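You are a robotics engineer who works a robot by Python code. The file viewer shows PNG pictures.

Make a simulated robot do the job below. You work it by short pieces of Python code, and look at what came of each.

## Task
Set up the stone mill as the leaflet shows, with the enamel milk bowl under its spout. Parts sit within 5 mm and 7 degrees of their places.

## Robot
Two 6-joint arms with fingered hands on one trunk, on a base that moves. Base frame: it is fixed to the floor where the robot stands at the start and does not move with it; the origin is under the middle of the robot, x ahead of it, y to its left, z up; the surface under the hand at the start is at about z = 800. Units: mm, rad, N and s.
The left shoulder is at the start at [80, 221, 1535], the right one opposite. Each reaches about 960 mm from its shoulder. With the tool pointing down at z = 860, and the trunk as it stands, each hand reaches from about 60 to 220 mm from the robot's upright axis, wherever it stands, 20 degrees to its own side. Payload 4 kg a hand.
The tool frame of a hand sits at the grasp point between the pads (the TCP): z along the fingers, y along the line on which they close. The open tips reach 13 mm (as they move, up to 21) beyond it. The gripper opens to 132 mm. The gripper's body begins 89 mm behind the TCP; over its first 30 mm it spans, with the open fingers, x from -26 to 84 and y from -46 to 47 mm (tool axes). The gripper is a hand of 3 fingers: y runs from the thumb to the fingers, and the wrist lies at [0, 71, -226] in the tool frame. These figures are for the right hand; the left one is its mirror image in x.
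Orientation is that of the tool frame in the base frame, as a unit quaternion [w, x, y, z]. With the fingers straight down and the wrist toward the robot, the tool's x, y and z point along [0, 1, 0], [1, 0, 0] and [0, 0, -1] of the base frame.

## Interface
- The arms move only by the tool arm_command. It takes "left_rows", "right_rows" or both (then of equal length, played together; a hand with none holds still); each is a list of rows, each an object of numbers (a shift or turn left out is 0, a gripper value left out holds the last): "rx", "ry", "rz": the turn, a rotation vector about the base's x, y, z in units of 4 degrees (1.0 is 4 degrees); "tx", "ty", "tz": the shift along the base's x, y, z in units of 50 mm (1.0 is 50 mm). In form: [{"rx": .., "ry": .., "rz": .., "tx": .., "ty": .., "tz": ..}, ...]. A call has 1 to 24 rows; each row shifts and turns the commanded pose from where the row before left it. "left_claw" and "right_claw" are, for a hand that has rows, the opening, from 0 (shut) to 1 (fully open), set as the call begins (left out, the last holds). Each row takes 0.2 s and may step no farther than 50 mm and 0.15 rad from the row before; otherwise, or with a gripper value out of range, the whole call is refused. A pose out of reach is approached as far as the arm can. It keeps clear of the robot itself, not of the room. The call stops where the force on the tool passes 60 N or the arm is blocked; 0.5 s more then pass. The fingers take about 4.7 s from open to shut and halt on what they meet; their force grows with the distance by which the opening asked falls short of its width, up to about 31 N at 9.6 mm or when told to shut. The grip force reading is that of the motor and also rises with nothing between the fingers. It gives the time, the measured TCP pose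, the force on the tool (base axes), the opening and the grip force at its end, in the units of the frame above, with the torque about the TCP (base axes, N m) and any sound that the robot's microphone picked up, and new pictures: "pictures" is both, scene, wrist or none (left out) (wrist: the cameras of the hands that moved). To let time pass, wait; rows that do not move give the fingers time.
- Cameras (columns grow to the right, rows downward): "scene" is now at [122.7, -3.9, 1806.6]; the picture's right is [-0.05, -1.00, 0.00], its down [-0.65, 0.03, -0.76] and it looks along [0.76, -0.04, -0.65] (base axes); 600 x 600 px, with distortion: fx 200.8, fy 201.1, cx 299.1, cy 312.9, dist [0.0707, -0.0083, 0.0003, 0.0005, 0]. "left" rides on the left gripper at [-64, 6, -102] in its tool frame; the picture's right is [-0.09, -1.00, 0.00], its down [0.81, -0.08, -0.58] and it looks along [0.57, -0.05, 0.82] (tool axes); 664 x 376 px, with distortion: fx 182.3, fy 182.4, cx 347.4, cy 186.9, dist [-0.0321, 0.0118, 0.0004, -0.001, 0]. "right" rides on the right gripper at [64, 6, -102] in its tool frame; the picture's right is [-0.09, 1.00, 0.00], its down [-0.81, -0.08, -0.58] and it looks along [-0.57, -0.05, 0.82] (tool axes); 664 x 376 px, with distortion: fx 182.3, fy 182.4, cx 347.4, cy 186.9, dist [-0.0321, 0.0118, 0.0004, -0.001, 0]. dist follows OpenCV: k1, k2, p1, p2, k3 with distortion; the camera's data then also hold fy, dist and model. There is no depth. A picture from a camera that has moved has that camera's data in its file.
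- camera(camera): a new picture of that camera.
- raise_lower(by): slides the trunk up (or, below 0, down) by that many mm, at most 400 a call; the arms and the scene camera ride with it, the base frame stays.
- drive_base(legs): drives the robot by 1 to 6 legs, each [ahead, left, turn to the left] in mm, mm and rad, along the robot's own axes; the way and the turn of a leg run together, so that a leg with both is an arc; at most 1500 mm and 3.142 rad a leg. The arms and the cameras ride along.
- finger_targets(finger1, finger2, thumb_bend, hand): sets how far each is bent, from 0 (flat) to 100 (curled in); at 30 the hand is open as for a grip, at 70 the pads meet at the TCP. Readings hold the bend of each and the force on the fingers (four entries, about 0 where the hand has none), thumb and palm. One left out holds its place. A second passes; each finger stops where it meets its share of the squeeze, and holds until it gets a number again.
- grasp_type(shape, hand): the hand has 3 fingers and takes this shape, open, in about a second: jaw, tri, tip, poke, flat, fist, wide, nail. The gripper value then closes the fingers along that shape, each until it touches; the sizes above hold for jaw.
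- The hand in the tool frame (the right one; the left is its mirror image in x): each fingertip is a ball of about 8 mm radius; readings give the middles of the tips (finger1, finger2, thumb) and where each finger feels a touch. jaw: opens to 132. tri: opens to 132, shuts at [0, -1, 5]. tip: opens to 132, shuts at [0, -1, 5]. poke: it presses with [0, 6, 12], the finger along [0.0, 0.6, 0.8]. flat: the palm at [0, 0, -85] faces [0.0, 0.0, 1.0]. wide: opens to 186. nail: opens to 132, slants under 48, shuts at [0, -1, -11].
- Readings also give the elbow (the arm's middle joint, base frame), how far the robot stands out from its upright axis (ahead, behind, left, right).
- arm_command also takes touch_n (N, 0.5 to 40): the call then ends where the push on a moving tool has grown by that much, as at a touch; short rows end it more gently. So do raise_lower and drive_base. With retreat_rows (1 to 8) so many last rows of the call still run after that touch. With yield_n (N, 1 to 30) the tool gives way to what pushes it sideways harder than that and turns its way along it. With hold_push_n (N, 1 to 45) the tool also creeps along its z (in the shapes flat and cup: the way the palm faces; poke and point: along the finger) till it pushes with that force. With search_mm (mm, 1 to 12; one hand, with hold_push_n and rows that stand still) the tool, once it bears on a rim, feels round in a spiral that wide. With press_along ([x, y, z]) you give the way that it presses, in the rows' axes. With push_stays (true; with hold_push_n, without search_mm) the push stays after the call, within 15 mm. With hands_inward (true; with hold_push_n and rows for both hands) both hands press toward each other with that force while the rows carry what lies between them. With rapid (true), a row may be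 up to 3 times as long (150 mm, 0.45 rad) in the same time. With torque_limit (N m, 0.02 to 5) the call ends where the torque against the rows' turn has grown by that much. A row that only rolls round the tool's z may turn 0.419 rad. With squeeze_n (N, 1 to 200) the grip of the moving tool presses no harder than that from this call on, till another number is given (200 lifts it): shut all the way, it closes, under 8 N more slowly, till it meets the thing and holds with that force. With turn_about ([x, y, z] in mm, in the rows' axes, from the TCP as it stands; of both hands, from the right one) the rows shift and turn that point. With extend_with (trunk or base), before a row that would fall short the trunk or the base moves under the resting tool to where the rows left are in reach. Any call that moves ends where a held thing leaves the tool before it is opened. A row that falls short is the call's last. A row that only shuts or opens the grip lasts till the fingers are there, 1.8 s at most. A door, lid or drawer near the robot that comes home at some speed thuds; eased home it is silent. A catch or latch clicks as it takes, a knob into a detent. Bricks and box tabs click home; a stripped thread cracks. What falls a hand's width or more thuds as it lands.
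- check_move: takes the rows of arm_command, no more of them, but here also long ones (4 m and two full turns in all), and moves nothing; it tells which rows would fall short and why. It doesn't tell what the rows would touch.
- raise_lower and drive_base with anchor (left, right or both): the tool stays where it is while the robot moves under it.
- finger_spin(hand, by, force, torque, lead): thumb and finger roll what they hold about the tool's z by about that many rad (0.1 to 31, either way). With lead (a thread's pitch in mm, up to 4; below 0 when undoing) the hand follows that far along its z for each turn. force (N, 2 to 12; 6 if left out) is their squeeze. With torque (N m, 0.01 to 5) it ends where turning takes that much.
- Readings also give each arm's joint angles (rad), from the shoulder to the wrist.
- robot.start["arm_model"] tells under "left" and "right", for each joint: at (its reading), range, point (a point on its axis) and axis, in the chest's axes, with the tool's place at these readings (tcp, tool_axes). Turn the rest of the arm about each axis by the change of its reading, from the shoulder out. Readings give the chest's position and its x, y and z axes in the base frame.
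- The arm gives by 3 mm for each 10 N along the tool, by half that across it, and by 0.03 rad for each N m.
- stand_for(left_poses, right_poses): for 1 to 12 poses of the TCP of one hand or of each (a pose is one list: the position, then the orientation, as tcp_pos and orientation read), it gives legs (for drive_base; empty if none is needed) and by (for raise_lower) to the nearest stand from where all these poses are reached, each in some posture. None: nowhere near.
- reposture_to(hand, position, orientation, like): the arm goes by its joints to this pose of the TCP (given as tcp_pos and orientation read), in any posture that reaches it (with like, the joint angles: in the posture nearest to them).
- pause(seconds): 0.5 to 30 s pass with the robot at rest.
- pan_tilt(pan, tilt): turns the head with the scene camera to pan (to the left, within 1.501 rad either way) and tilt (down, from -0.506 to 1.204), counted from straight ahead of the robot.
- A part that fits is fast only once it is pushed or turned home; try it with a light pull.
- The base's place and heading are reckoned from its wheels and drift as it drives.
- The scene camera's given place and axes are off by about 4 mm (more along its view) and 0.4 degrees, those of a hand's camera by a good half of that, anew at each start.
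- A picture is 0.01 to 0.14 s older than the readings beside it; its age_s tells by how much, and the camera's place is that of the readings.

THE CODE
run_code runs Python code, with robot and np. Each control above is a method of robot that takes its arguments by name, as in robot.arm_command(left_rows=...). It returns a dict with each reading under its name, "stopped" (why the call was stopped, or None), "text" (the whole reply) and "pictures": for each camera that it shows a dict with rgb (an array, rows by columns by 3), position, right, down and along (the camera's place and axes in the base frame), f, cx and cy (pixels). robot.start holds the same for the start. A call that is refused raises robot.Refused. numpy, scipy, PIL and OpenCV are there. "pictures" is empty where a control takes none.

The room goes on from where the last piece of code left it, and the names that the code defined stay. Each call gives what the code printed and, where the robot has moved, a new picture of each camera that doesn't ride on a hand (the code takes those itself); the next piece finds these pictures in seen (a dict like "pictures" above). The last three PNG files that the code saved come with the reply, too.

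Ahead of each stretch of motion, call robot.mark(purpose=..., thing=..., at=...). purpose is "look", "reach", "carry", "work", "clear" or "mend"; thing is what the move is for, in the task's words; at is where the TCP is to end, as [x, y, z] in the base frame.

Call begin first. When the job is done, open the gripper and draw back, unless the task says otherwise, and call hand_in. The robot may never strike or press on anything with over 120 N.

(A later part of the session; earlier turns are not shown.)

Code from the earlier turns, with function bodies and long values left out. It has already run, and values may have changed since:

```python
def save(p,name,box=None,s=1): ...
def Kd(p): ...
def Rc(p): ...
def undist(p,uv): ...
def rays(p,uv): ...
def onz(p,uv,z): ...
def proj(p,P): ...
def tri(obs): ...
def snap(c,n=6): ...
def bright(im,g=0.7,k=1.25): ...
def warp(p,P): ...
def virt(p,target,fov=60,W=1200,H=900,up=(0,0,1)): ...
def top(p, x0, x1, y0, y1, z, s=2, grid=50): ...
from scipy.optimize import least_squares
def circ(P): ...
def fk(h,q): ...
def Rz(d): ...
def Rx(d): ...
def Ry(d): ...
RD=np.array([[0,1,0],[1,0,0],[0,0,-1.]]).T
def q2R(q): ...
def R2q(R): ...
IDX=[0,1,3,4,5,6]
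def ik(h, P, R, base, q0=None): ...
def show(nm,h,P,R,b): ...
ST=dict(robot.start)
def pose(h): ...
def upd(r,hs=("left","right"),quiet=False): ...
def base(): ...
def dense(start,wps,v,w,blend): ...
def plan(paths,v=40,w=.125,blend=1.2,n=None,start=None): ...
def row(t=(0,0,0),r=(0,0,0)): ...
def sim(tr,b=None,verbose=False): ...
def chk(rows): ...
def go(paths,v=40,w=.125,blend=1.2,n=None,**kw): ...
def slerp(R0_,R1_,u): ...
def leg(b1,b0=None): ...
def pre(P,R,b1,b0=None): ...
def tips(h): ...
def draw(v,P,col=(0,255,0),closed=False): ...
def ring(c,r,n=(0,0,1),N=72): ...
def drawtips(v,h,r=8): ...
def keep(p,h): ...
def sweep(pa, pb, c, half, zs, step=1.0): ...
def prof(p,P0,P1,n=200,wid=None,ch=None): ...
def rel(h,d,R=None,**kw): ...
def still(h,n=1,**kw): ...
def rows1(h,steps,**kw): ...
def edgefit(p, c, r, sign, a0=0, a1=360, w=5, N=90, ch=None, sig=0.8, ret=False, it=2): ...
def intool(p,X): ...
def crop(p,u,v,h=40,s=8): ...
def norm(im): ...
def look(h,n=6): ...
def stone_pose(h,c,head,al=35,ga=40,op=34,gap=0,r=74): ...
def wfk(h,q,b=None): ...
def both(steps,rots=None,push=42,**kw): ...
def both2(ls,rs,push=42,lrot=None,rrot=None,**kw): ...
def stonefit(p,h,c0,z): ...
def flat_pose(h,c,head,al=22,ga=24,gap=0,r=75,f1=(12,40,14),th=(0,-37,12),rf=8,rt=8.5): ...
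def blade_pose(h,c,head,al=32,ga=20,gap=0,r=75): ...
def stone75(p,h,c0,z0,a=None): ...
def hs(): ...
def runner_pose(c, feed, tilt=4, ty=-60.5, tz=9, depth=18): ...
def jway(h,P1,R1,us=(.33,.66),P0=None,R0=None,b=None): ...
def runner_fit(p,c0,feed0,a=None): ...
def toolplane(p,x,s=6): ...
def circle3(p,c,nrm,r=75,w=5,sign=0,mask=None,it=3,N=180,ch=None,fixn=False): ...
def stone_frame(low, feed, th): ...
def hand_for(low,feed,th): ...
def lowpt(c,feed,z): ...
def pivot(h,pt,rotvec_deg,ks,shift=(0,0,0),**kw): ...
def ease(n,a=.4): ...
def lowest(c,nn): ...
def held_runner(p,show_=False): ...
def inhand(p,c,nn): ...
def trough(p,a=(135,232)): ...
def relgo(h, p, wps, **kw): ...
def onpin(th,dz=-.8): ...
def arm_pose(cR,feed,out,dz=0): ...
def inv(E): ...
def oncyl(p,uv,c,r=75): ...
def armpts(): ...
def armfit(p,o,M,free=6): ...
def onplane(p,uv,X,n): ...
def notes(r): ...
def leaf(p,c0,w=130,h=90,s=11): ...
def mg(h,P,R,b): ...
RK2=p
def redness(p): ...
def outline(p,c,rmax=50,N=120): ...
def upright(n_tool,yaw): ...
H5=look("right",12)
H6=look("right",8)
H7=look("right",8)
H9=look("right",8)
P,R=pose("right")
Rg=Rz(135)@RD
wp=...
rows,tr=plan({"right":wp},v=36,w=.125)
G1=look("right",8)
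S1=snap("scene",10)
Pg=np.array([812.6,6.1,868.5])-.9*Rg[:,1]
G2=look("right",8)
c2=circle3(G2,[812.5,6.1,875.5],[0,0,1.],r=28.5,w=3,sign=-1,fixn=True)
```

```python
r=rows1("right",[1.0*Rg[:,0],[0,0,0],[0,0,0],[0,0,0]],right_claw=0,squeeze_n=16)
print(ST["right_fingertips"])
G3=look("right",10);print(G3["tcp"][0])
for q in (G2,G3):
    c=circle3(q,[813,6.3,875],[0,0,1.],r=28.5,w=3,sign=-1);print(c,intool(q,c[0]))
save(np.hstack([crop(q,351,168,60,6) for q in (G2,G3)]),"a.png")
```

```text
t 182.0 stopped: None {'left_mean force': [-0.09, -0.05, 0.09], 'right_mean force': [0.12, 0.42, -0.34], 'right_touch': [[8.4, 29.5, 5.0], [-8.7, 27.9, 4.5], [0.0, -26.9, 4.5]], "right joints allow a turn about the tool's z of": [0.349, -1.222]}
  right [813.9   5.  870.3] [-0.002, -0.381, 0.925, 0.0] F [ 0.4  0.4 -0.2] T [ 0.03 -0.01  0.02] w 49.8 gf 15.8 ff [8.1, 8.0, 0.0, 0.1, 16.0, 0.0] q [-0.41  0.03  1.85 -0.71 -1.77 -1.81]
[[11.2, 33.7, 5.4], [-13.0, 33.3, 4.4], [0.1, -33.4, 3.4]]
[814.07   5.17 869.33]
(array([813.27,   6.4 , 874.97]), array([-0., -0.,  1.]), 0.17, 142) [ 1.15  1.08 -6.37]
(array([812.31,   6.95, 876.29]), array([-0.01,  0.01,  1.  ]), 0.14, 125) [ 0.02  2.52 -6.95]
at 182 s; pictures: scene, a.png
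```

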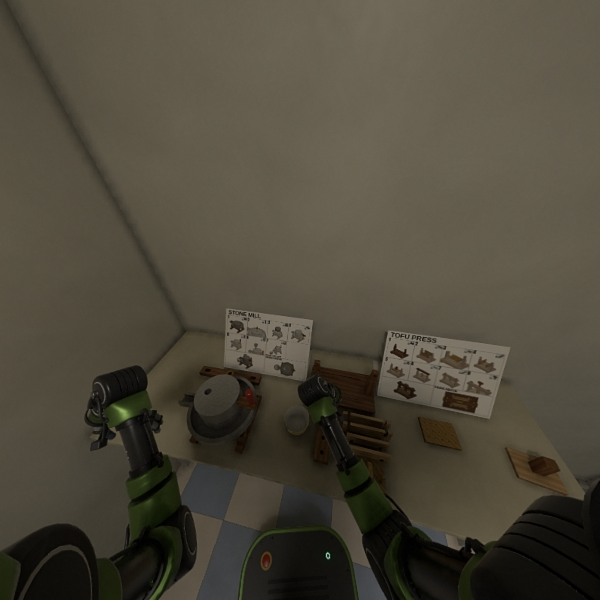

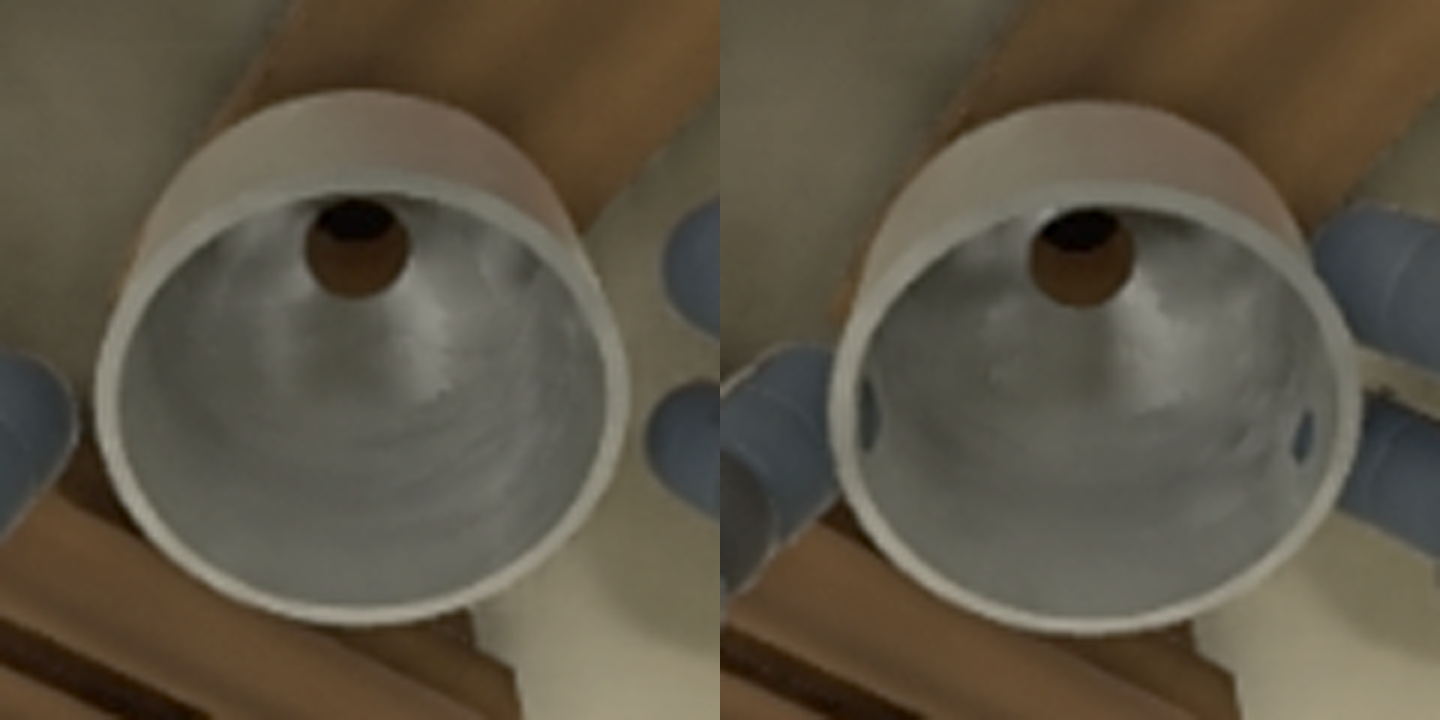

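```python
c=circle3(G3,[813,6.3,875],[0,0,1.],r=28.5,w=3,sign=-1)
gC=intool(G3,c[0]);gN=G3["tcp"][1].T@c[1];print(gC,gN)
for q in (H5,H6,H7,H9,RK2): print(edgefit(q,[719,423,994],11.5,1,w=5))
P,R=pose("right");FEED=np.array([719,423,994.])
Rf=upright(gN,190);Pf=FEED+[0,0,112]-Rf@gC
wp=[(P+[0,0,45],None),([806,70,975],upright(gN,162)),([788,245,1090],upright(gN,187)),([755,360,1100],upright(gN,190)),(Pf,Rf)]
rows,tr=plan({"right":wp},v=34,w=.11);sim(tr,verbose=True);chk(rows)
```

```text
[ 0.02  2.52 -6.95] [ 0.01  0.02 -1.  ]
(array([718.09, 422.57,  11.23]), 0.21, 90)
(array([718.19, 424.21,  11.28]), 0.19, 90)
(array([718.49, 421.84,  11.26]), 0.17, 88)
(array([718.63, 422.71,  11.22]), 0.19, 90)
(array([718.19, 423.55,  11.32]), 0.18, 89)
[814.   5. 870.] [-0.42  0.03  1.85 -0.72 -1.79 -1.82] el [ 516. -171. 1029.] wr [ 765.   56. 1101.] 0.0
[814.   5. 883.] [-0.42  0.04  1.88 -0.72 -1.82 -1.84] el [ 518. -169. 1030.] wr [ 765.   56. 1114.] 0.0
[813.   9. 904.] [-0.43  0.06  1.93 -0.73 -1.85 -1.9 ] el [ 522. -165. 1031.] wr [ 763.   58. 1135.] 0.0
[812.  17. 925.] [-0.44  0.08  1.97 -0.73 -1.87 -1.97] el [ 527. -159. 1032.] wr [ 760.   63. 1156.] 0.0
[811.  31. 939.] [-0.47  0.1   1.99 -0.71 -1.86 -2.05] el [ 531. -152. 1033.] wr [ 755.   71. 1170.] 0.0
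[809.  45. 952.] [-0.49  0.12  2.01 -0.69 -1.85 -2.13] el [ 535. -146. 1035.] wr [ 750.   79. 1184.] 0.0
[807.  60. 966.] [-0.51  0.14  2.02 -0.66 -1.84 -2.21] el [ 540. -137. 1037.] wr [ 746.   87. 1197.] 0.0
[805.  80. 981.] [-0.54  0.18  2.02 -0.64 -1.84 -2.27] el [ 547. -125. 1041.] wr [ 742.  101. 1212.] 0.0
[803. 104. 997.] [-0.58  0.23  2.   -0.63 -1.85 -2.32] el [ 556. -108. 1047.] wr [ 738.  120. 1229.] 0.0
[ 800.  131. 1015.] [-0.62  0.3   1.97 -0.62 -1.86 -2.36] el [ 565.  -88. 1055.] wr [ 734.  143. 1247.] 0.0
[ 797.  157. 1032.] [-0.65  0.36  1.94 -0.61 -1.87 -2.39] el [ 573.  -67. 1065.] wr [ 731.  165. 1264.] 0.0
[ 794.  184. 1050.] [-0.69  0.42  1.89 -0.6  -1.87 -2.43] el [ 580.  -46. 1077.] wr [ 728.  188. 1282.] 0.0
[ 791.  211. 1068.] [-0.72  0.49  1.84 -0.59 -1.87 -2.46] el [ 586.  -25. 1090.] wr [ 725.  210. 1300.] 0.0
[ 787.  239. 1082.] [-0.75  0.55  1.78 -0.57 -1.86 -2.47] el [ 589.   -5. 1104.] wr [ 721.  234. 1314.] 0.0
[ 781.  268. 1091.] [-0.78  0.61  1.7  -0.57 -1.85 -2.46] el [ 590.   14. 1118.] wr [ 715.  261. 1323.] 0.0
[ 773.  299. 1095.] [-0.82  0.67  1.61 -0.57 -1.82 -2.43] el [ 588.   33. 1132.] wr [ 706.  290. 1327.] 0.0
[ 763.  330. 1097.] [-0.86  0.73  1.51 -0.58 -1.8  -2.39] el [ 585.   50. 1148.] wr [ 697.  320. 1329.] 0.0
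[ 753.  360. 1099.] [-0.89  0.78  1.4  -0.59 -1.76 -2.34] el [ 581.   68. 1164.] wr [ 687.  350. 1331.] 0.0
[ 739.  389. 1099.] [-0.93  0.85  1.28 -0.59 -1.73 -2.29] el [ 575.   85. 1183.] wr [ 674.  379. 1331.] 0.0
[ 727.  412. 1099.] [-0.96  0.9   1.18 -0.6  -1.7  -2.24] el [ 570.   98. 1199.] wr [ 662.  402. 1331.] 0.0
[ 721.  423. 1099.] [-0.97  0.92  1.12 -0.6  -1.69 -2.21] el [ 567.  104. 1207.] wr [ 656.  413. 1331.] 0.0
sim right rows 20 worst err 0.0 min margin 0.13 [-0.97  0.92  1.12 -0.6  -1.69 -2.21]
every row is in reach
right fingertips at the last pose, as now bent (base frame): [[690.0, 405.0, 1093.0], [686.0, 429.0, 1093.0], [754.0, 429.0, 1094.0]]
at 182 s; pictures: scene
```

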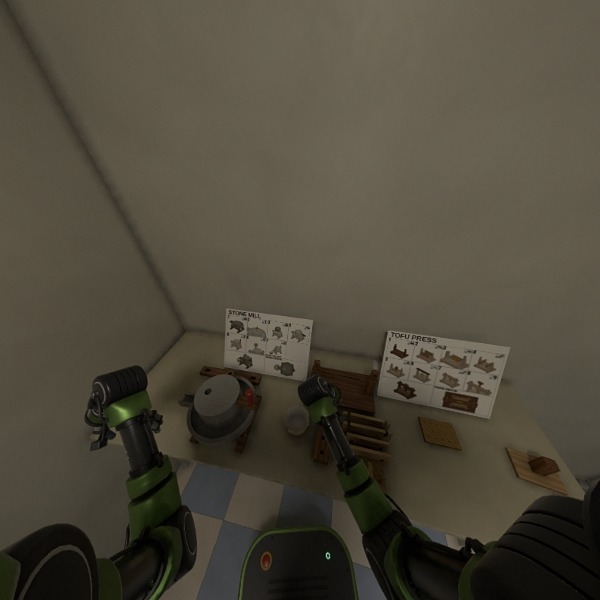

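```python
b=base()
q=np.array(ST["left_joint angles"]);print(q[IDX]);show("now","left",*pose("left"),b)
for th in (-150,-135,-120,-45,-30,-15,3.5,150,165,183.5): show(f"tgt{th}","left",[710,567,845],Rz(th)@RD,b)
for th in (-30,-15,3.5,165,183.5): show(f"pre{th}","left",[706,640,860],Rz(th)@RD,b)
for th in (-30,-15,3.5,165,183.5): show(f"preH{th}","left",[660,620,960],Rz(th)@RD,b)
for th in (-176,-150,-120,-90,-60,-30,3.5,90,120,150): show(f"pick{th}","left",[767,112,845],Rz(th)@RD,b)
for th in (-150,-120,-90,-60,120,150,170): show(f"mid{th}","left",[530,370,900],Rz(th)@RD,b);show(f"over{th}","left",[690,370,1120],Rz(th)@RD,b)
```

```text
[ 0.5   0.13  2.15 -0.69 -1.89 -2.29]
now       left   err   0.0 marg 0.11 [ 0.5   0.13  2.15 -0.69 -1.9  -2.3 ] elbow [ 399.  277. 1036.] wrist [ 593.  485. 1230.]
tgt-150   left   err   0.0 marg 0.16 [ 0.48  0.17  1.62  0.19 -1.12  2.84] elbow [ 410.  286. 1039.] wrist [ 649.  532. 1076.]
tgt-135   left   err  21.6 marg 0.00 [ 0.4   0.16  1.62 -0.11 -1.09 -3.  ] elbow [ 414.  278. 1039.] wrist [ 672.  503. 1074.]
tgt-120   left   err   0.0 marg 0.22 [ 0.4   0.17  1.61 -0.23 -1.13 -2.78] elbow [ 417.  281. 1040.] wrist [ 675.  506. 1076.]
tgt-45    left   err   0.0 marg 0.23 [ 0.31  0.38  1.32 -0.71 -1.77 -1.53] elbow [ 481.  316. 1068.] wrist [ 760.  517. 1076.]
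tgt-30    left   err   0.0 marg 0.09 [ 0.32  0.43  1.24 -0.68 -1.91 -1.31] elbow [ 494.  328. 1078.] wrist [ 771.  532. 1076.]
tgt-15    left   err   7.8 marg 0.00 [ 0.34  0.48  1.14 -0.6  -2.01 -1.08] elbow [ 506.  342. 1089.] wrist [ 778.  551. 1071.]
tgt3.5    left   err  36.8 marg 0.00 [ 0.37  0.64  0.82 -0.44 -2.01 -0.73] elbow [ 536.  376. 1125.] wrist [ 795.  590. 1050.]
tgt150    left   err   0.0 marg 0.41 [ 0.58  0.31  1.42  0.69 -1.6   1.79] elbow [ 435.  333. 1058.] wrist [ 649.  602. 1076.]
tgt165    left   err   0.0 marg 0.56 [ 0.57  0.26  1.49  0.63 -1.45  2.01] elbow [ 425.  319. 1051.] wrist [ 642.  585. 1076.]
tgt183.5  left   err   0.0 marg 0.68 [ 0.54  0.21  1.56  0.5  -1.28  2.32] elbow [ 416.  303. 1044.] wrist [ 639.  563. 1076.]
pre-30    left   err   0.0 marg 0.20 [ 0.42  0.57  1.05 -0.68 -1.81 -1.37] elbow [ 514.  373. 1108.] wrist [ 767.  605. 1091.]
pre-15    left   err   0.0 marg 0.08 [ 0.44  0.63  0.95 -0.62 -1.93 -1.14] elbow [ 525.  387. 1124.] wrist [ 774.  622. 1091.]
pre3.5    left   err   6.7 marg 0.00 [ 0.46  0.74  0.75 -0.49 -2.01 -0.81] elbow [ 539.  411. 1151.] wrist [ 779.  649. 1086.]
pre165    left   err   0.0 marg 0.53 [ 0.66  0.43  1.29  0.65 -1.48  1.92] elbow [ 446.  373. 1078.] wrist [ 638.  658. 1091.]
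pre183.5  left   err   0.0 marg 0.70 [ 0.64  0.37  1.38  0.55 -1.31  2.22] elbow [ 439.  354. 1067.] wrist [ 635.  636. 1091.]
preH-30   left   err  16.3 marg 0.00 [ 0.46  0.46  1.51 -0.77 -2.01 -1.65] elbow [ 483.  355. 1083.] wrist [ 717.  586. 1182.]
preH-15   left   err  57.2 marg 0.00 [ 0.49  0.48  1.4  -0.72 -2.01 -1.42] elbow [ 484.  365. 1089.] wrist [ 716.  609. 1159.]
preH3.5   left   err  88.8 marg 0.00 [ 0.49  1.2   0.03 -0.48 -1.94 -0.76] elbow [ 590.  477. 1302.] wrist [ 804.  701. 1153.]
preH165   left   err   0.0 marg 0.24 [ 0.72  0.37  1.67  0.68 -1.77  2.08] elbow [ 428.  362. 1067.] wrist [ 592.  638. 1191.]
preH183.5 left   err   0.0 marg 0.39 [ 0.7   0.32  1.75  0.55 -1.61  2.34] elbow [ 422.  345. 1059.] wrist [ 589.  616. 1191.]
pick-176  left   err   0.0 marg 0.24 [-0.61 -0.02  1.84 -0.25 -1.17 -2.76] elbow [ 370.  206. 1027.] wrist [ 696.  107. 1076.]
pick-150  left   err   0.0 marg 0.65 [-0.68  0.03  1.78 -0.53 -1.36 -2.27] elbow [ 387.  197. 1029.] wrist [ 706.   77. 1076.]
pick-120  left   err   0.0 marg 0.34 [-0.71  0.12  1.68 -0.69 -1.67 -1.81] elbow [ 417.  183. 1035.] wrist [ 732.   51. 1076.]
pick-90   left   err   0.0 marg 0.04 [-0.7   0.22  1.55 -0.7  -1.97 -1.4 ] elbow [ 450.  170. 1045.] wrist [ 767.   41. 1076.]
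pick-60   left   err  60.3 marg 0.00 [-0.62  0.26  1.38 -0.52 -2.01 -0.93] elbow [ 469.  174. 1051.] wrist [ 797.   70. 1040.]
pick-30   left   err  90.3 marg 0.00 [-0.59  0.99  0.03 -0.16 -1.9  -0.23] elbow [ 662.  123. 1230.] wrist [ 925.   49. 1021.]
pick3.5   left   err  92.4 marg 0.00 [-0.51  0.87  0.28  0.18 -2.01  0.26] elbow [ 646.  154. 1191.] wrist [ 937.   97. 1018.]
pick90    left   err   0.0 marg 0.31 [-0.39  0.13  1.67  0.7  -1.7   1.77] elbow [ 426.  208. 1036.] wrist [ 767.  183. 1076.]
pick120   left   err   0.0 marg 0.62 [-0.42  0.04  1.77  0.56 -1.39  2.22] elbow [ 393.  209. 1029.] wrist [ 732.  173. 1076.]
pick150   left   err   0.0 marg 0.22 [-0.5  -0.02  1.84  0.24 -1.16  2.78] elbow [ 371.  209. 1027.] wrist [ 706.  147. 1076.]
mid-150   left   err   0.0 marg 0.09 [ 0.43 -0.54  2.42  0.15 -1.2   2.91] elbow [ 223.  104. 1061.] wrist [ 469.  335. 1131.]
over-150  left   err  24.9 marg 0.00 [ 0.07  0.26  2.44 -0.08 -2.01 -3.  ] elbow [ 464.  265. 1051.] wrist [ 628.  332. 1345.]
mid-120   left   err   0.0 marg 0.15 [ 0.23 -0.53  2.42 -0.33 -1.27 -2.65] elbow [ 207.  133. 1059.] wrist [ 495.  309. 1131.]
over-120  left   err  19.0 marg 0.00 [-0.03  0.26  2.4  -0.52 -2.01 -2.77] elbow [ 467.  252. 1050.] wrist [ 651.  307. 1335.]
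mid-90    left   err   0.0 marg 0.20 [ 0.1  -0.44  2.37 -0.63 -1.59 -2.11] elbow [ 225.  163. 1047.] wrist [ 530.  299. 1131.]
over-90   left   err  58.5 marg 0.00 [-0.08  0.23  2.32 -0.84 -2.01 -2.44] elbow [ 459.  243. 1046.] wrist [ 674.  296. 1309.]
mid-60    left   err   0.0 marg 0.06 [ 0.08 -0.33  2.29 -0.76 -1.95 -1.74] elbow [ 260.  181. 1035.] wrist [ 565.  309. 1131.]
over-60   left   err 123.8 marg 0.00 [-0.05  0.18  2.25 -0.99 -2.01 -2.08] elbow [ 441.  242. 1041.] wrist [ 682.  309. 1277.]
mid120    left   err  29.7 marg 0.00 [ 0.57 -0.34  2.26  0.72 -2.01  1.52] elbow [ 285.  147. 1036.] wrist [ 496.  406. 1118.]
over120   left   err  95.0 marg 0.00 [ 0.27  0.2   2.28  0.95 -2.01  2.23] elbow [ 434.  277. 1043.] wrist [ 633.  410. 1290.]
mid150    left   err   0.0 marg 0.19 [ 0.66 -0.37  2.32  0.72 -1.82  1.87] elbow [ 284.  130. 1039.] wrist [ 469.  405. 1131.]
over150   left   err  39.2 marg 0.00 [ 0.27  0.24  2.35  0.73 -2.01  2.57] elbow [ 446.  285. 1048.] wrist [ 620.  401. 1321.]
mid170    left   err   0.0 marg 0.20 [ 0.63 -0.45  2.37  0.62 -1.58  2.13] elbow [ 266.  111. 1047.] wrist [ 460.  382. 1131.]
over170   left   err  17.3 marg 0.00 [ 0.22  0.26  2.41  0.49 -2.01  2.8 ] elbow [ 453.  283. 1050.] wrist [ 617.  381. 1336.]
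at 182 s; pictures: none, as the robot has not moved
```

```python
qa=np.array(ST["left_joint angles"],float);qb=qa.copy();qb[IDX]=[0.62,-0.14,2.28,0.15,-1.62,0.55]
P0,R0=pose("left");Pm,Rm=wfk("left",qa);print(P0,Pm)
lw=[(wfk("left",qa+(qb-qa)*u)[0]+(P0-Pm),wfk("left",qa+(qb-qa)*u)[1]) for u in np.linspace(.125,1,8)]
for P_,R_ in lw: print(P_.round(),R_[:,2].round(2),round(np.degrees(np.arctan2(R_[1,1],R_[0,1]))))
rows,tr=plan({"right":wp,"left":lw},v=34,w=.125,n=22)
print(max(np.linalg.norm([x["rx"],x["ry"],x["rz"]])*np.radians(4) for x in rows["left_rows"]))
sim(tr,verbose=True);chk(rows)
```

```text
[561.7 550.4 999.8] [564.11 548.61 998.86]
[596. 556. 994.] [ 0.26  0.08 -0.96] -53
[625. 565. 997.] [ 0.47  0.18 -0.87] -42
[ 645.  575. 1006.] [ 0.61  0.3  -0.73] -31
[ 655.  586. 1019.] [ 0.69  0.43 -0.59] -19
[ 654.  597. 1029.] [ 0.68  0.57 -0.46] -2
[ 644.  606. 1034.] [ 0.61  0.69 -0.38] 30
[ 627.  609. 1032.] [ 0.49  0.79 -0.37] 80
[ 606.  605. 1021.] [ 0.35  0.84 -0.43] 114
0.14016292599205168
[814.   5. 870.] [-0.42  0.03  1.85 -0.72 -1.79 -1.82] el [ 516. -171. 1029.] wr [ 765.   56. 1101.] 0.0
[814.   5. 882.] [-0.42  0.04  1.88 -0.72 -1.82 -1.84] el [ 518. -169. 1029.] wr [ 765.   56. 1112.] 0.0
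[814.   7. 902.] [-0.42  0.06  1.92 -0.73 -1.85 -1.89] el [ 522. -165. 1030.] wr [ 764.   57. 1132.] 0.0
[813.  16. 921.] [-0.44  0.07  1.96 -0.73 -1.87 -1.96] el [ 526. -160. 1032.] wr [ 760.   62. 1152.] 0.0
[811.  28. 936.] [-0.46  0.09  1.98 -0.71 -1.86 -2.03] el [ 530. -154. 1033.] wr [ 756.   69. 1167.] 0.0
[809.  42. 949.] [-0.48  0.11  2.   -0.69 -1.85 -2.11] el [ 534. -147. 1035.] wr [ 751.   77. 1181.] 0.0
[808.  57. 963.] [-0.51  0.14  2.01 -0.67 -1.84 -2.19] el [ 539. -139. 1037.] wr [ 746.   85. 1194.] 0.0
[806.  74. 976.] [-0.53  0.17  2.02 -0.65 -1.84 -2.25] el [ 545. -129. 1040.] wr [ 743.   97. 1208.] 0.0
[803.  95. 991.] [-0.57  0.21  2.01 -0.64 -1.84 -2.3 ] el [ 553. -115. 1045.] wr [ 739.  113. 1223.] 0.0
[ 801.  118. 1006.] [-0.6   0.27  1.99 -0.63 -1.86 -2.34] el [ 561.  -98. 1051.] wr [ 736.  132. 1238.] 0.0
[ 799.  141. 1022.] [-0.63  0.32  1.96 -0.62 -1.86 -2.37] el [ 568.  -79. 1059.] wr [ 733.  152. 1254.] 0.0
[ 796.  165. 1037.] [-0.66  0.38  1.92 -0.61 -1.87 -2.4 ] el [ 575.  -61. 1068.] wr [ 730.  171. 1269.] 0.0
[ 794.  188. 1053.] [-0.69  0.43  1.89 -0.6  -1.87 -2.43] el [ 581.  -43. 1079.] wr [ 727.  191. 1285.] 0.0
[ 791.  212. 1068.] [-0.72  0.49  1.84 -0.59 -1.87 -2.46] el [ 586.  -24. 1090.] wr [ 725.  211. 1300.] 0.0
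[ 788.  236. 1081.] [-0.74  0.55  1.79 -0.57 -1.86 -2.47] el [ 589.   -7. 1102.] wr [ 721.  232. 1313.] 0.0
[ 783.  262. 1089.] [-0.77  0.6   1.72 -0.57 -1.85 -2.47] el [ 590.   10. 1115.] wr [ 716.  255. 1321.] 0.0
[ 776.  288. 1094.] [-0.81  0.65  1.65 -0.57 -1.83 -2.45] el [ 589.   26. 1127.] wr [ 710.  280. 1326.] 0.0
[ 768.  315. 1096.] [-0.84  0.7   1.56 -0.58 -1.81 -2.41] el [ 587.   42. 1140.] wr [ 702.  306. 1328.] 0.0
[ 759.  342. 1098.] [-0.87  0.75  1.47 -0.58 -1.78 -2.37] el [ 584.   57. 1154.] wr [ 693.  332. 1330.] 0.0
[ 749.  368. 1099.] [-0.9   0.8   1.37 -0.59 -1.76 -2.33] el [ 579.   72. 1169.] wr [ 683.  358. 1331.] 0.0
[ 737.  393. 1099.] [-0.93  0.85  1.26 -0.59 -1.73 -2.28] el [ 574.   87. 1185.] wr [ 671.  383. 1331.] 0.0
[ 727.  413. 1099.] [-0.96  0.9   1.17 -0.6  -1.7  -2.24] el [ 569.   99. 1200.] wr [ 661.  403. 1331.] 0.0
[ 721.  423. 1099.] [-0.97  0.92  1.12 -0.6  -1.69 -2.21] el [ 567.  104. 1207.] wr [ 656.  413. 1331.] 0.0
sim right rows 22 worst err 0.0 min margin 0.13 [-0.97  0.92  1.12 -0.6  -1.69 -2.21]
[ 562.  550. 1000.] [ 0.5   0.13  2.15 -0.69 -1.9  -2.3 ] el [ 399.  277. 1036.] wr [ 593.  485. 1230.] 0.0
[567. 551. 999.] [ 0.51  0.13  2.15 -0.67 -1.89 -2.24] el [ 398.  277. 1035.] wr [ 591.  486. 1230.] 0.0
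[578. 553. 997.] [ 0.51  0.12  2.16 -0.64 -1.88 -2.12] el [ 395.  274. 1035.] wr [ 587.  485. 1228.] 0.0
[592. 556. 995.] [ 0.52  0.1   2.17 -0.59 -1.87 -1.98] el [ 391.  271. 1033.] wr [ 582.  484. 1225.] 0.0
[605. 559. 995.] [ 0.53  0.09  2.17 -0.55 -1.85 -1.83] el [ 387.  267. 1032.] wr [ 577.  482. 1222.] 0.0
[616. 562. 996.] [ 0.54  0.07  2.18 -0.5  -1.84 -1.69] el [ 383.  263. 1031.] wr [ 573.  481. 1219.] 0.0
[627. 566. 998.] [ 0.54  0.06  2.19 -0.46 -1.83 -1.54] el [ 380.  260. 1030.] wr [ 569.  480. 1216.] 0.0
[ 636.  570. 1002.] [ 0.55  0.04  2.19 -0.42 -1.81 -1.4 ] el [ 376.  256. 1030.] wr [ 564.  478. 1213.] 0.0
[ 643.  574. 1006.] [ 0.55  0.03  2.2  -0.38 -1.8  -1.26] el [ 372.  252. 1029.] wr [ 560.  477. 1210.] 0.0
[ 648.  578. 1010.] [ 0.56  0.02  2.21 -0.33 -1.79 -1.12] el [ 369.  249. 1028.] wr [ 556.  475. 1207.] 0.0
[ 652.  583. 1015.] [ 0.57  0.    2.21 -0.29 -1.77 -0.98] el [ 366.  245. 1028.] wr [ 552.  474. 1204.] 0.0
[ 654.  587. 1020.] [ 0.57 -0.01  2.22 -0.25 -1.76 -0.84] el [ 362.  241. 1027.] wr [ 548.  472. 1202.] 0.0
[ 655.  592. 1024.] [ 0.58 -0.02  2.23 -0.21 -1.75 -0.7 ] el [ 359.  237. 1027.] wr [ 545.  470. 1199.] 0.0
[ 654.  596. 1028.] [ 0.58 -0.04  2.23 -0.17 -1.73 -0.56] el [ 356.  234. 1026.] wr [ 541.  468. 1197.] 0.0
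[ 651.  599. 1031.] [ 0.59 -0.05  2.24 -0.13 -1.72 -0.42] el [ 353.  230. 1026.] wr [ 537.  467. 1194.] 0.0
[ 647.  603. 1033.] [ 0.6  -0.06  2.24 -0.09 -1.71 -0.29] el [ 349.  226. 1026.] wr [ 533.  465. 1192.] 0.0
[ 642.  605. 1034.] [ 0.6  -0.08  2.25 -0.05 -1.69 -0.15] el [ 347.  222. 1026.] wr [ 530.  463. 1190.] 0.0
[ 636.  607. 1033.] [ 0.61 -0.09  2.26 -0.01 -1.68 -0.02] el [ 344.  218. 1026.] wr [ 526.  461. 1188.] 0.0
[ 630.  608. 1032.] [ 0.61 -0.1   2.26  0.03 -1.67  0.12] el [ 341.  215. 1026.] wr [ 523.  459. 1186.] 0.0
[ 623.  608. 1029.] [ 0.62 -0.11  2.27  0.07 -1.65  0.25] el [ 338.  211. 1026.] wr [ 519.  457. 1184.] 0.0
[ 615.  607. 1026.] [ 0.62 -0.13  2.27  0.11 -1.64  0.38] el [ 335.  207. 1026.] wr [ 516.  455. 1182.] 0.0
[ 609.  606. 1022.] [ 0.63 -0.13  2.28  0.14 -1.63  0.49] el [ 333.  204. 1026.] wr [ 513.  454. 1181.] 0.0
[ 606.  605. 1021.] [ 0.63 -0.14  2.28  0.16 -1.62  0.54] el [ 332.  203. 1026.] wr [ 511.  453. 1180.] 0.0
sim left rows 22 worst err 0.0 min margin 0.11 [ 0.63 -0.14  2.28  0.16 -1.62  0.54]
every row is in reach
left fingertips at the last pose, as now bent (base frame): [[606.0, 637.0, 1072.0], [585.0, 642.0, 1062.0], [622.0, 577.0, 970.0]]
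right fingertips at the last pose, as now bent (base frame): [[690.0, 405.0, 1093.0], [687.0, 429.0, 1093.0], [754.0, 429.0, 1094.0]]
at 182 s; pictures: scene
```

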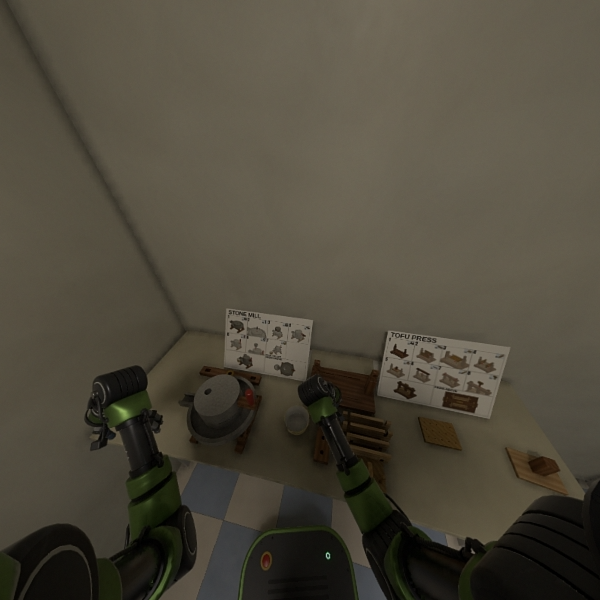

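```python
def rollway(h,Pa,Pb,qa,roll1,n=8,pmin=-1.9):
    off=Pa-wfk(h,qa)[0];q=qa.copy();out=[];r0=qa[IDX][5]
    for u in np.linspace(1/n,1,n):
        Pt=Pa+(np.array(Pb)-Pa)*u;ro=r0+(roll1-r0)*u
        def res(x):
            qq=q.copy();qq[IDX]=[*x,ro];p,R=wfk(h,qq);return np.r_[p+off-Pt,20*R[:2,2]]
        f=least_squares(res,np.maximum(q[IDX][:5],[-9,-9,-9,-9,pmin+1e-3]),bounds=([-1.8,-1.1,.5,-2.8,pmin],[1.8,2.1,2.42,2.8,0]))
        q=q.copy();q[IDX]=[*f.x,ro];p,R=wfk(h,q);out.append((p+off,R));print(q[IDX],(p+off).round(),R[:,2].round(2),round(np.degrees(np.arctan2(R[1,1],R[0,1]))))
    return out
lw=rollway("left",P0,[520,560,965],qa,1.0)
rows,tr=plan({"right":wp,"left":lw},v=34,w=.125,n=24)
print(max(np.linalg.norm([x["rx"],x["ry"],x["rz"]])*np.radians(4) for x in rows["left_rows"]))
sim({"left":tr["left"]},verbose=True)
```

```text
[ 0.46  0.04  2.21 -0.81 -1.9  -1.88] [557. 552. 995.] [ 0.12  0.21 -0.97] -43
[ 0.46 -0.06  2.27 -0.82 -1.9  -1.46] [551. 553. 991.] [ 0.24  0.38 -0.89] -27
[ 0.48 -0.15  2.31 -0.73 -1.9  -1.05] [546. 554. 986.] [ 0.33  0.52 -0.79] -12
[ 0.54 -0.21  2.34 -0.53 -1.9  -0.64] [541. 555. 982.] [ 0.38  0.62 -0.69] 4
[ 0.65 -0.24  2.36 -0.22 -1.9  -0.23] [536. 556. 978.] [ 0.4   0.67 -0.62] 33
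[ 0.8  -0.25  2.35  0.16 -1.9   0.18] [530. 558. 973.] [ 0.38  0.68 -0.62] 81
[ 0.92 -0.22  2.32  0.48 -1.9   0.59] [525. 559. 969.] [ 0.33  0.63 -0.7 ] 113
[ 0.98 -0.17  2.28  0.69 -1.9   1.  ] [520. 560. 965.] [ 0.27  0.53 -0.81] 131
0.15907901594015475
[ 562.  550. 1000.] [ 0.5   0.13  2.15 -0.69 -1.9  -2.3 ] el [ 399.  277. 1036.] wr [ 593.  485. 1230.] 0.0
[561. 551. 999.] [ 0.5   0.12  2.16 -0.71 -1.89 -2.24] el [ 396.  273. 1035.] wr [ 590.  481. 1228.] 0.0
[559. 551. 998.] [ 0.49  0.09  2.18 -0.75 -1.89 -2.12] el [ 389.  265. 1032.] wr [ 586.  473. 1224.] 0.0
[557. 551. 996.] [ 0.48  0.05  2.21 -0.79 -1.89 -1.96] el [ 380.  256. 1030.] wr [ 581.  462. 1219.] 0.0
[555. 552. 994.] [ 0.47  0.01  2.23 -0.81 -1.9  -1.79] el [ 371.  245. 1028.] wr [ 575.  452. 1213.] 0.0
[553. 552. 992.] [ 0.47 -0.03  2.25 -0.81 -1.9  -1.62] el [ 360.  235. 1027.] wr [ 567.  443. 1207.] 0.0
[551. 553. 990.] [ 0.47 -0.06  2.27 -0.8  -1.9  -1.45] el [ 350.  224. 1026.] wr [ 559.  435. 1200.] 0.0
[549. 553. 989.] [ 0.48 -0.1   2.29 -0.77 -1.9  -1.28] el [ 341.  215. 1026.] wr [ 550.  429. 1195.] 0.0
[547. 554. 987.] [ 0.49 -0.13  2.31 -0.73 -1.9  -1.11] el [ 332.  206. 1026.] wr [ 541.  425. 1190.] 0.0
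[545. 554. 985.] [ 0.51 -0.16  2.32 -0.67 -1.91 -0.94] el [ 325.  198. 1026.] wr [ 532.  422. 1186.] 0.0
[543. 555. 983.] [ 0.53 -0.18  2.33 -0.59 -1.91 -0.79] el [ 320.  191. 1027.] wr [ 522.  421. 1183.] 0.0
[541. 555. 982.] [ 0.56 -0.2   2.34 -0.51 -1.91 -0.64] el [ 316.  185. 1027.] wr [ 513.  422. 1180.] 0.0
[539. 556. 980.] [ 0.59 -0.22  2.35 -0.41 -1.91 -0.5 ] el [ 314.  180. 1028.] wr [ 503.  425. 1179.] 0.0
[537. 556. 979.] [ 0.63 -0.23  2.35 -0.31 -1.91 -0.37] el [ 313.  176. 1028.] wr [ 494.  428. 1178.] 0.0
[536. 556. 978.] [ 0.67 -0.24  2.36 -0.2  -1.91 -0.24] el [ 313.  172. 1029.] wr [ 484.  432. 1177.] 0.0
[534. 557. 976.] [ 0.71 -0.24  2.36 -0.09 -1.92 -0.11] el [ 314.  171. 1029.] wr [ 475.  437. 1176.] 0.0
[532. 557. 975.] [ 0.75 -0.24  2.36  0.02 -1.92  0.01] el [ 316.  169. 1029.] wr [ 465.  443. 1176.] 0.0
[531. 557. 974.] [ 0.79 -0.24  2.35  0.13 -1.92  0.13] el [ 318.  168. 1029.] wr [ 455.  448. 1174.] 0.0
[529. 558. 972.] [ 0.83 -0.24  2.35  0.24 -1.92  0.26] el [ 320.  169. 1029.] wr [ 447.  454. 1173.] 0.0
[528. 558. 971.] [ 0.87 -0.23  2.34  0.34 -1.92  0.39] el [ 323.  171. 1028.] wr [ 439.  461. 1172.] 0.0
[526. 559. 970.] [ 0.91 -0.22  2.33  0.44 -1.92  0.52] el [ 326.  173. 1028.] wr [ 431.  467. 1171.] 0.0
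[524. 559. 968.] [ 0.94 -0.21  2.31  0.53 -1.92  0.67] el [ 328.  177. 1028.] wr [ 426.  475. 1171.] 0.0
[522. 559. 966.] [ 0.96 -0.19  2.3   0.6  -1.92  0.82] el [ 331.  184. 1027.] wr [ 421.  483. 1171.] 0.0
[521. 560. 965.] [ 0.98 -0.17  2.28  0.66 -1.91  0.94] el [ 333.  189. 1026.] wr [ 417.  490. 1171.] 0.0
[520. 560. 965.] [ 0.99 -0.16  2.28  0.69 -1.91  1.  ] el [ 334.  191. 1026.] wr [ 415.  493. 1171.] 0.0
sim left rows 24 worst err 0.0 min margin 0.09 [ 0.99 -0.16  2.28  0.69 -1.91  1.  ]
at 182 s; pictures: none, as the robot has not moved
```

```python
lw=rollway("left",P0,[545,585,970],qa,0.7)
rows,tr=plan({"right":wp,"left":lw},v=34,w=.125,n=24)
print(max(np.linalg.norm([x["rx"],x["ry"],x["rz"]])*np.radians(4) for x in rows["left_rows"]))
sim(tr);chk(rows)
```

```text
[ 0.47  0.06  2.19 -0.81 -1.9  -1.91] [560. 555. 996.] [ 0.11  0.19 -0.98] -45
[ 0.46 -0.02  2.24 -0.83 -1.9  -1.54] [558. 559. 992.] [ 0.22  0.35 -0.91] -29
[ 0.47 -0.09  2.27 -0.76 -1.9  -1.17] [555. 563. 988.] [ 0.3   0.49 -0.82] -16
[ 0.51 -0.14  2.29 -0.61 -1.9  -0.79] [553. 568. 984.] [ 0.37  0.59 -0.72] -3
[ 0.59 -0.17  2.3  -0.37 -1.9  -0.42] [551. 572. 981.] [ 0.4   0.66 -0.64] 17
[ 0.71 -0.18  2.3  -0.05 -1.9  -0.05] [549. 576. 977.] [ 0.4   0.69 -0.61] 54
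[ 0.83 -0.16  2.28  0.29 -1.9   0.33] [547. 581. 973.] [ 0.38  0.67 -0.64] 95
[ 0.91 -0.12  2.23  0.55 -1.9   0.7 ] [545. 585. 970.] [ 0.34  0.61 -0.72] 117
0.14454808522976384
sim right rows 24 worst err 0.0 min margin 0.13 [-0.97  0.92  1.12 -0.6  -1.69 -2.21]
sim left rows 24 worst err 0.0 min margin 0.09 [ 0.92 -0.12  2.23  0.56 -1.91  0.69]
every row is in reach
left fingertips at the last pose, as now bent (base frame): [[533.0, 635.0, 1001.0], [513.0, 632.0, 987.0], [570.0, 540.0, 939.0]]
right fingertips at the last pose, as now bent (base frame): [[690.0, 405.0, 1093.0], [687.0, 429.0, 1093.0], [754.0, 429.0, 1094.0]]
at 182 s; pictures: scene
```

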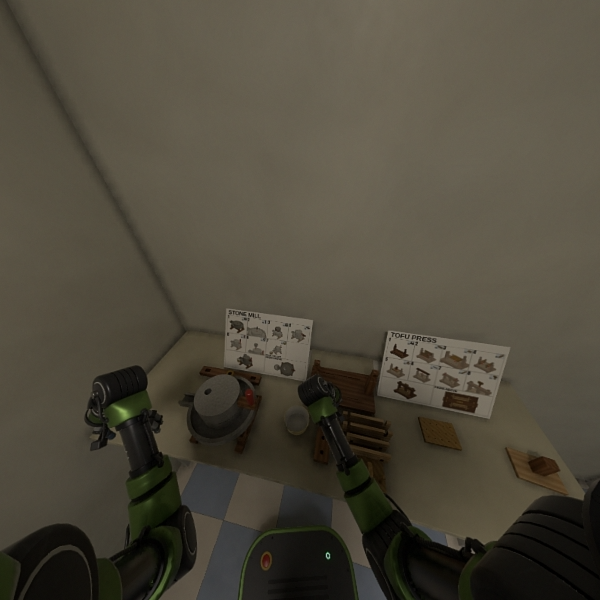

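```python
robot.mark(purpose="carry",thing="hopper",at=[721,423,1039])
r=upd(robot.arm_command(**rows))
notes(r)
G4=look("right",12);print(G4["tcp"][0])
save(bright(G4["rgb"]),"a.png",s=2)
P,R=G4["tcp"];c=circle3(G4,P+R@gC,R@gN,r=28.5,w=3,sign=0);print(c,intool(G4,c[0]),R.T@c[1])
save(np.hstack([crop(q,351,160,60,6) for q in (G3,G4)]),"b.png")
pL=look("left");save(bright(pL["rgb"]),"c.png",s=2)
```

```text
t 187.4 stopped: None {'right_touch': [[9.0, 29.1, 5.1], [-9.0, 28.1, 4.8], [0.2, -26.5, 4.0]], "left joints allow a turn about the tool's z of": [0.349, -1.571], "right joints allow a turn about the tool's z of": [1.047, -0.873]}
  left [544.9 584.6 969.7] [0.229, -0.144, 0.916, 0.296] F [ 0.8  0.3 -1.2] T [-0.02  0.03  0.02] w 102.0 gf 0.1 ff [0.1, 0.0, 0.0, 0.0, 0.0, 0.0] q [ 0.91 -0.13  2.24  0.55 -1.9   0.7 ]
  right [ 721.9  423.5 1096.6] [0.007, 0.766, -0.642, -0.003] F [ 0.3  0.1 -0.4] T [0. 0. 0.] w 49.8 gf 15.4 ff [7.9, 8.0, 0.0, 0.1, 15.8, 0.1] q [-0.97  0.91  1.14 -0.61 -1.68 -2.21]
[]
[ 721.95  424.47 1096.57]
(array([ 719.05,  424.9 , 1104.04]), array([-0.06,  0.13,  0.99]), 0.38, 138) [-0.9   2.89 -7.44] [-0.13  0.05 -0.99]
at 187 s; pictures: scene, a.png, b.png, c.png
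```

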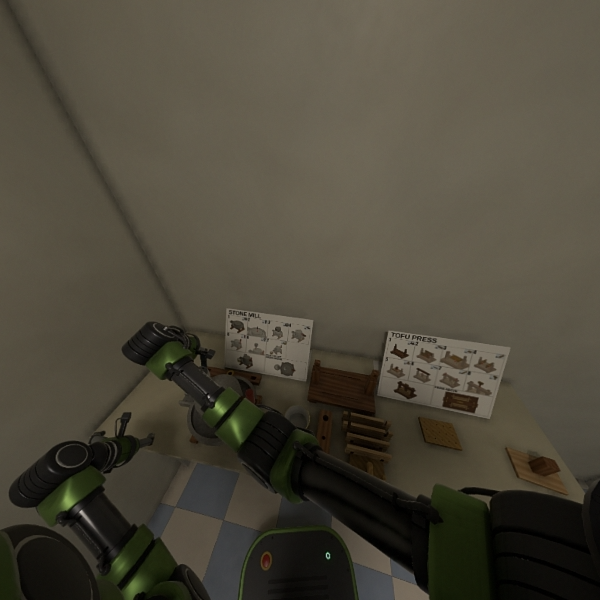

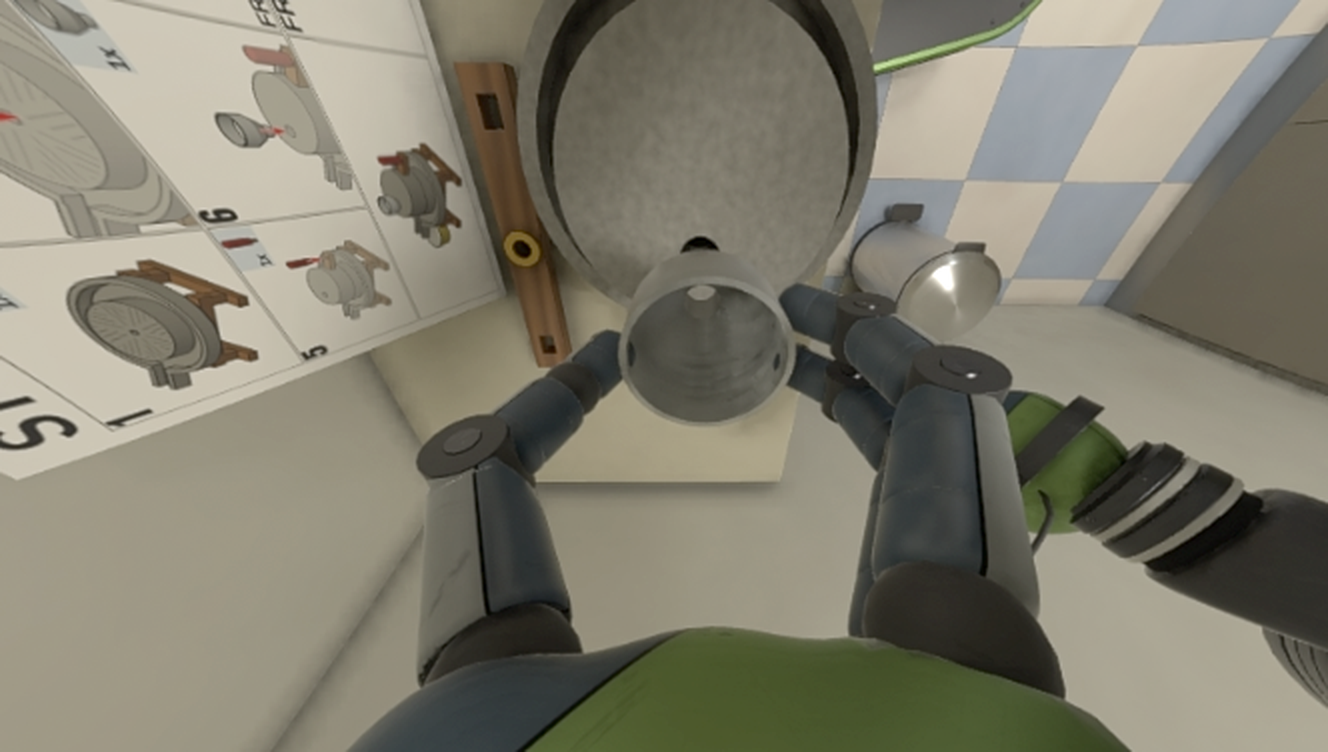

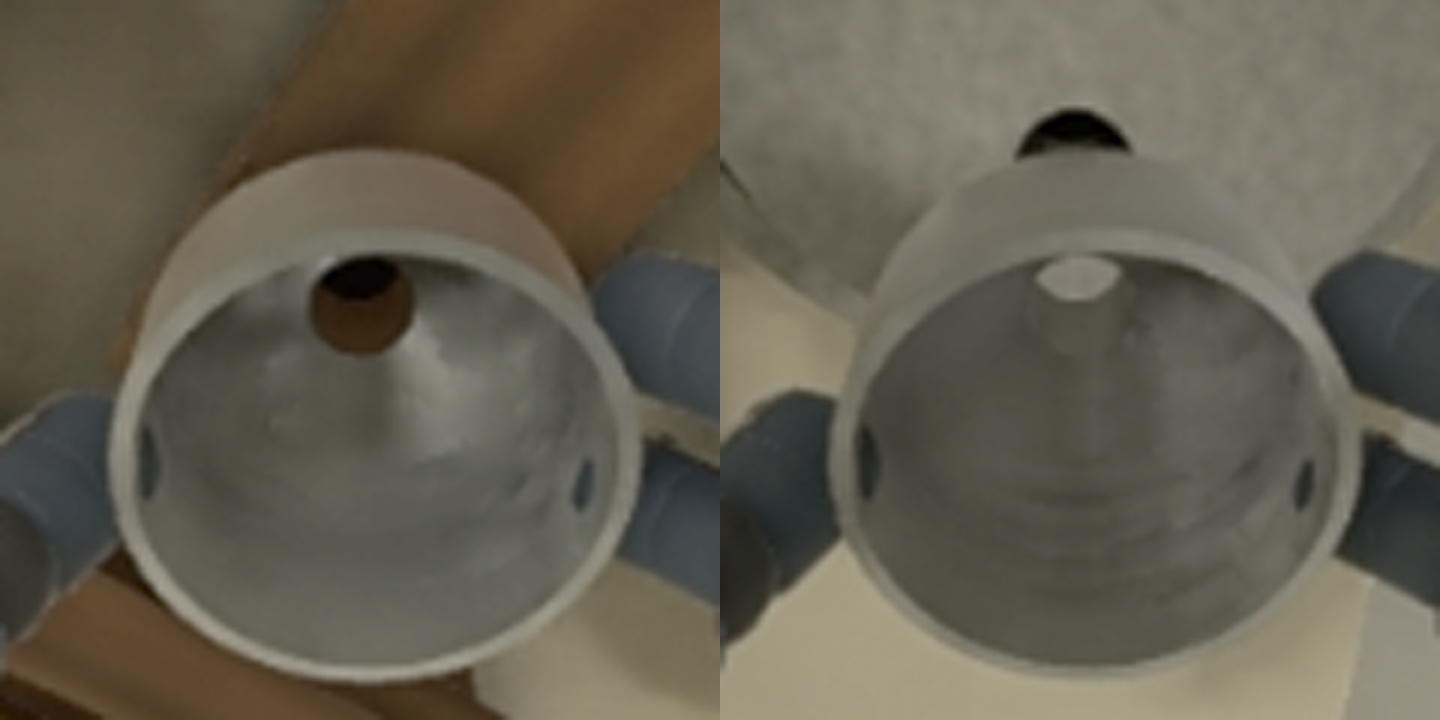

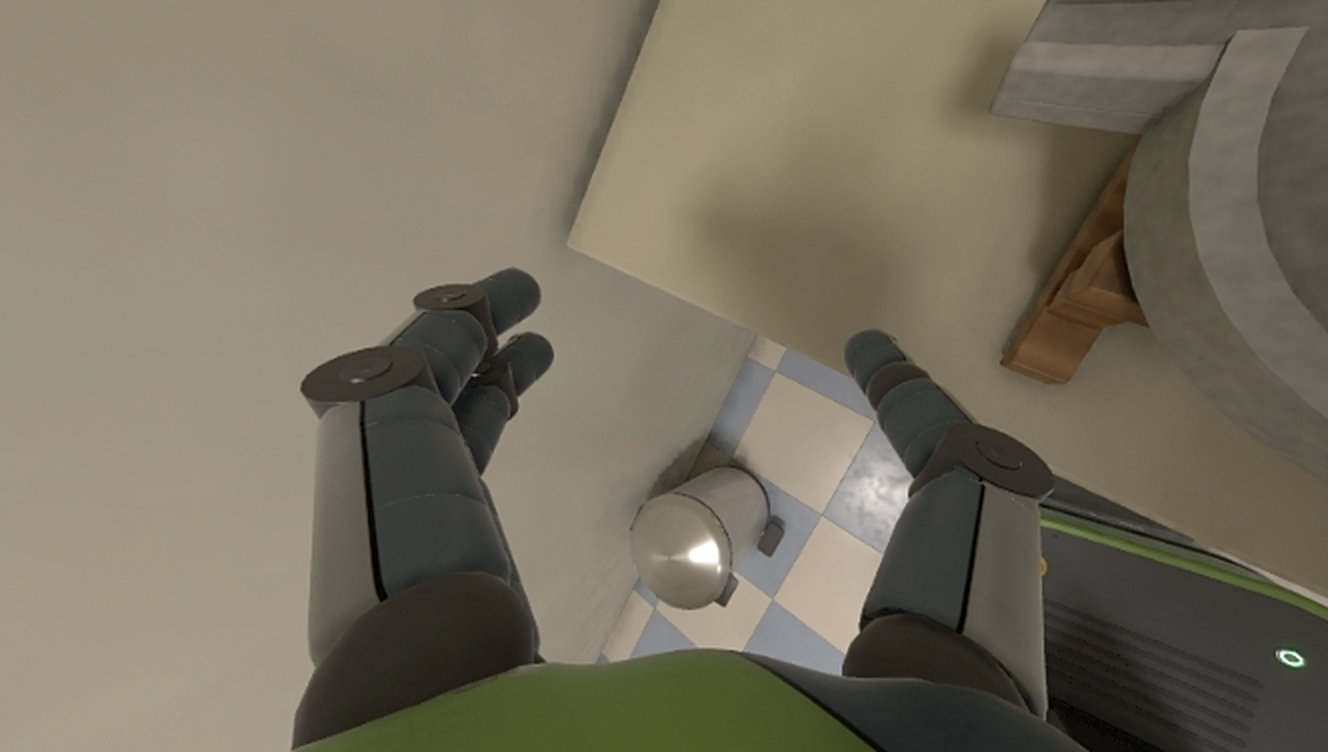

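```python
LS1=look("left",12)
x,s,E=edgefit(G4,[718.5,423,994],11.3,1,a0=205,a1=335,w=4,ret=True);print(x,s)
f=least_squares(lambda c:np.linalg.norm(E[:,:2]-c,axis=1)-11.3,[718.5,423]);print("hole r fixed",f.x)
print("runner",edgefit(G4,[721,387.5,994],75,-1,a0=150,a1=390,w=5,N=160))
print(circle3(G4,[721,387.5,994],[0,0,1.],r=75,w=5,sign=-1,mask=lambda E,u:E[:,1]<425))
print("trough",circle3(G4,[721,386,914.5],[0,0,1.],r=110,w=4,sign=1,mask=lambda E,u:E[:,1]<400,fixn=True))
P,R=G4["tcp"];print("rim",P+R@gC,"neck",P+R@(gC-65*gN),"axis",R@gN)
# throat centre as a check of the lean
for q in (G2,G3,G4):
    P_,R_=q["tcp"];X=P_+R_@(gC-48*gN);print(intool(q,[*edgefit(q,X,7.5,0,w=2.5,a0=np.degrees(np.arctan2(-R_[1,0],-R_[0,0]))-100,a1=np.degrees(np.arctan2(-R_[1,0],-R_[0,0]))+100)[0][:2],X[2]]))
save(top(G4,620,820,290,490,994,s=5,grid=20),"a.png")
```

```text
[719.23 423.44  11.43] 0.13646206403858363
hole r fixed [719.23 423.28]
runner (array([721.67, 387.23,  74.91]), 0.14, 117)
(array([721.33, 387.72, 993.81]), array([-0.02,  0.02,  1.  ]), 0.13, 87)
trough (array([721.59, 385.6 , 913.46]), array([0., 0., 1.]), 0.15, 56)
rim [ 719.57  424.06 1103.55] neck [ 719.72  424.18 1038.55] axis [-0. -0.  1.]
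[ 0.8   1.07 41.04]
[-0.61  1.62 41.04]
[ 0.78  1.96 41.05]
at 187 s; pictures: a.png
```

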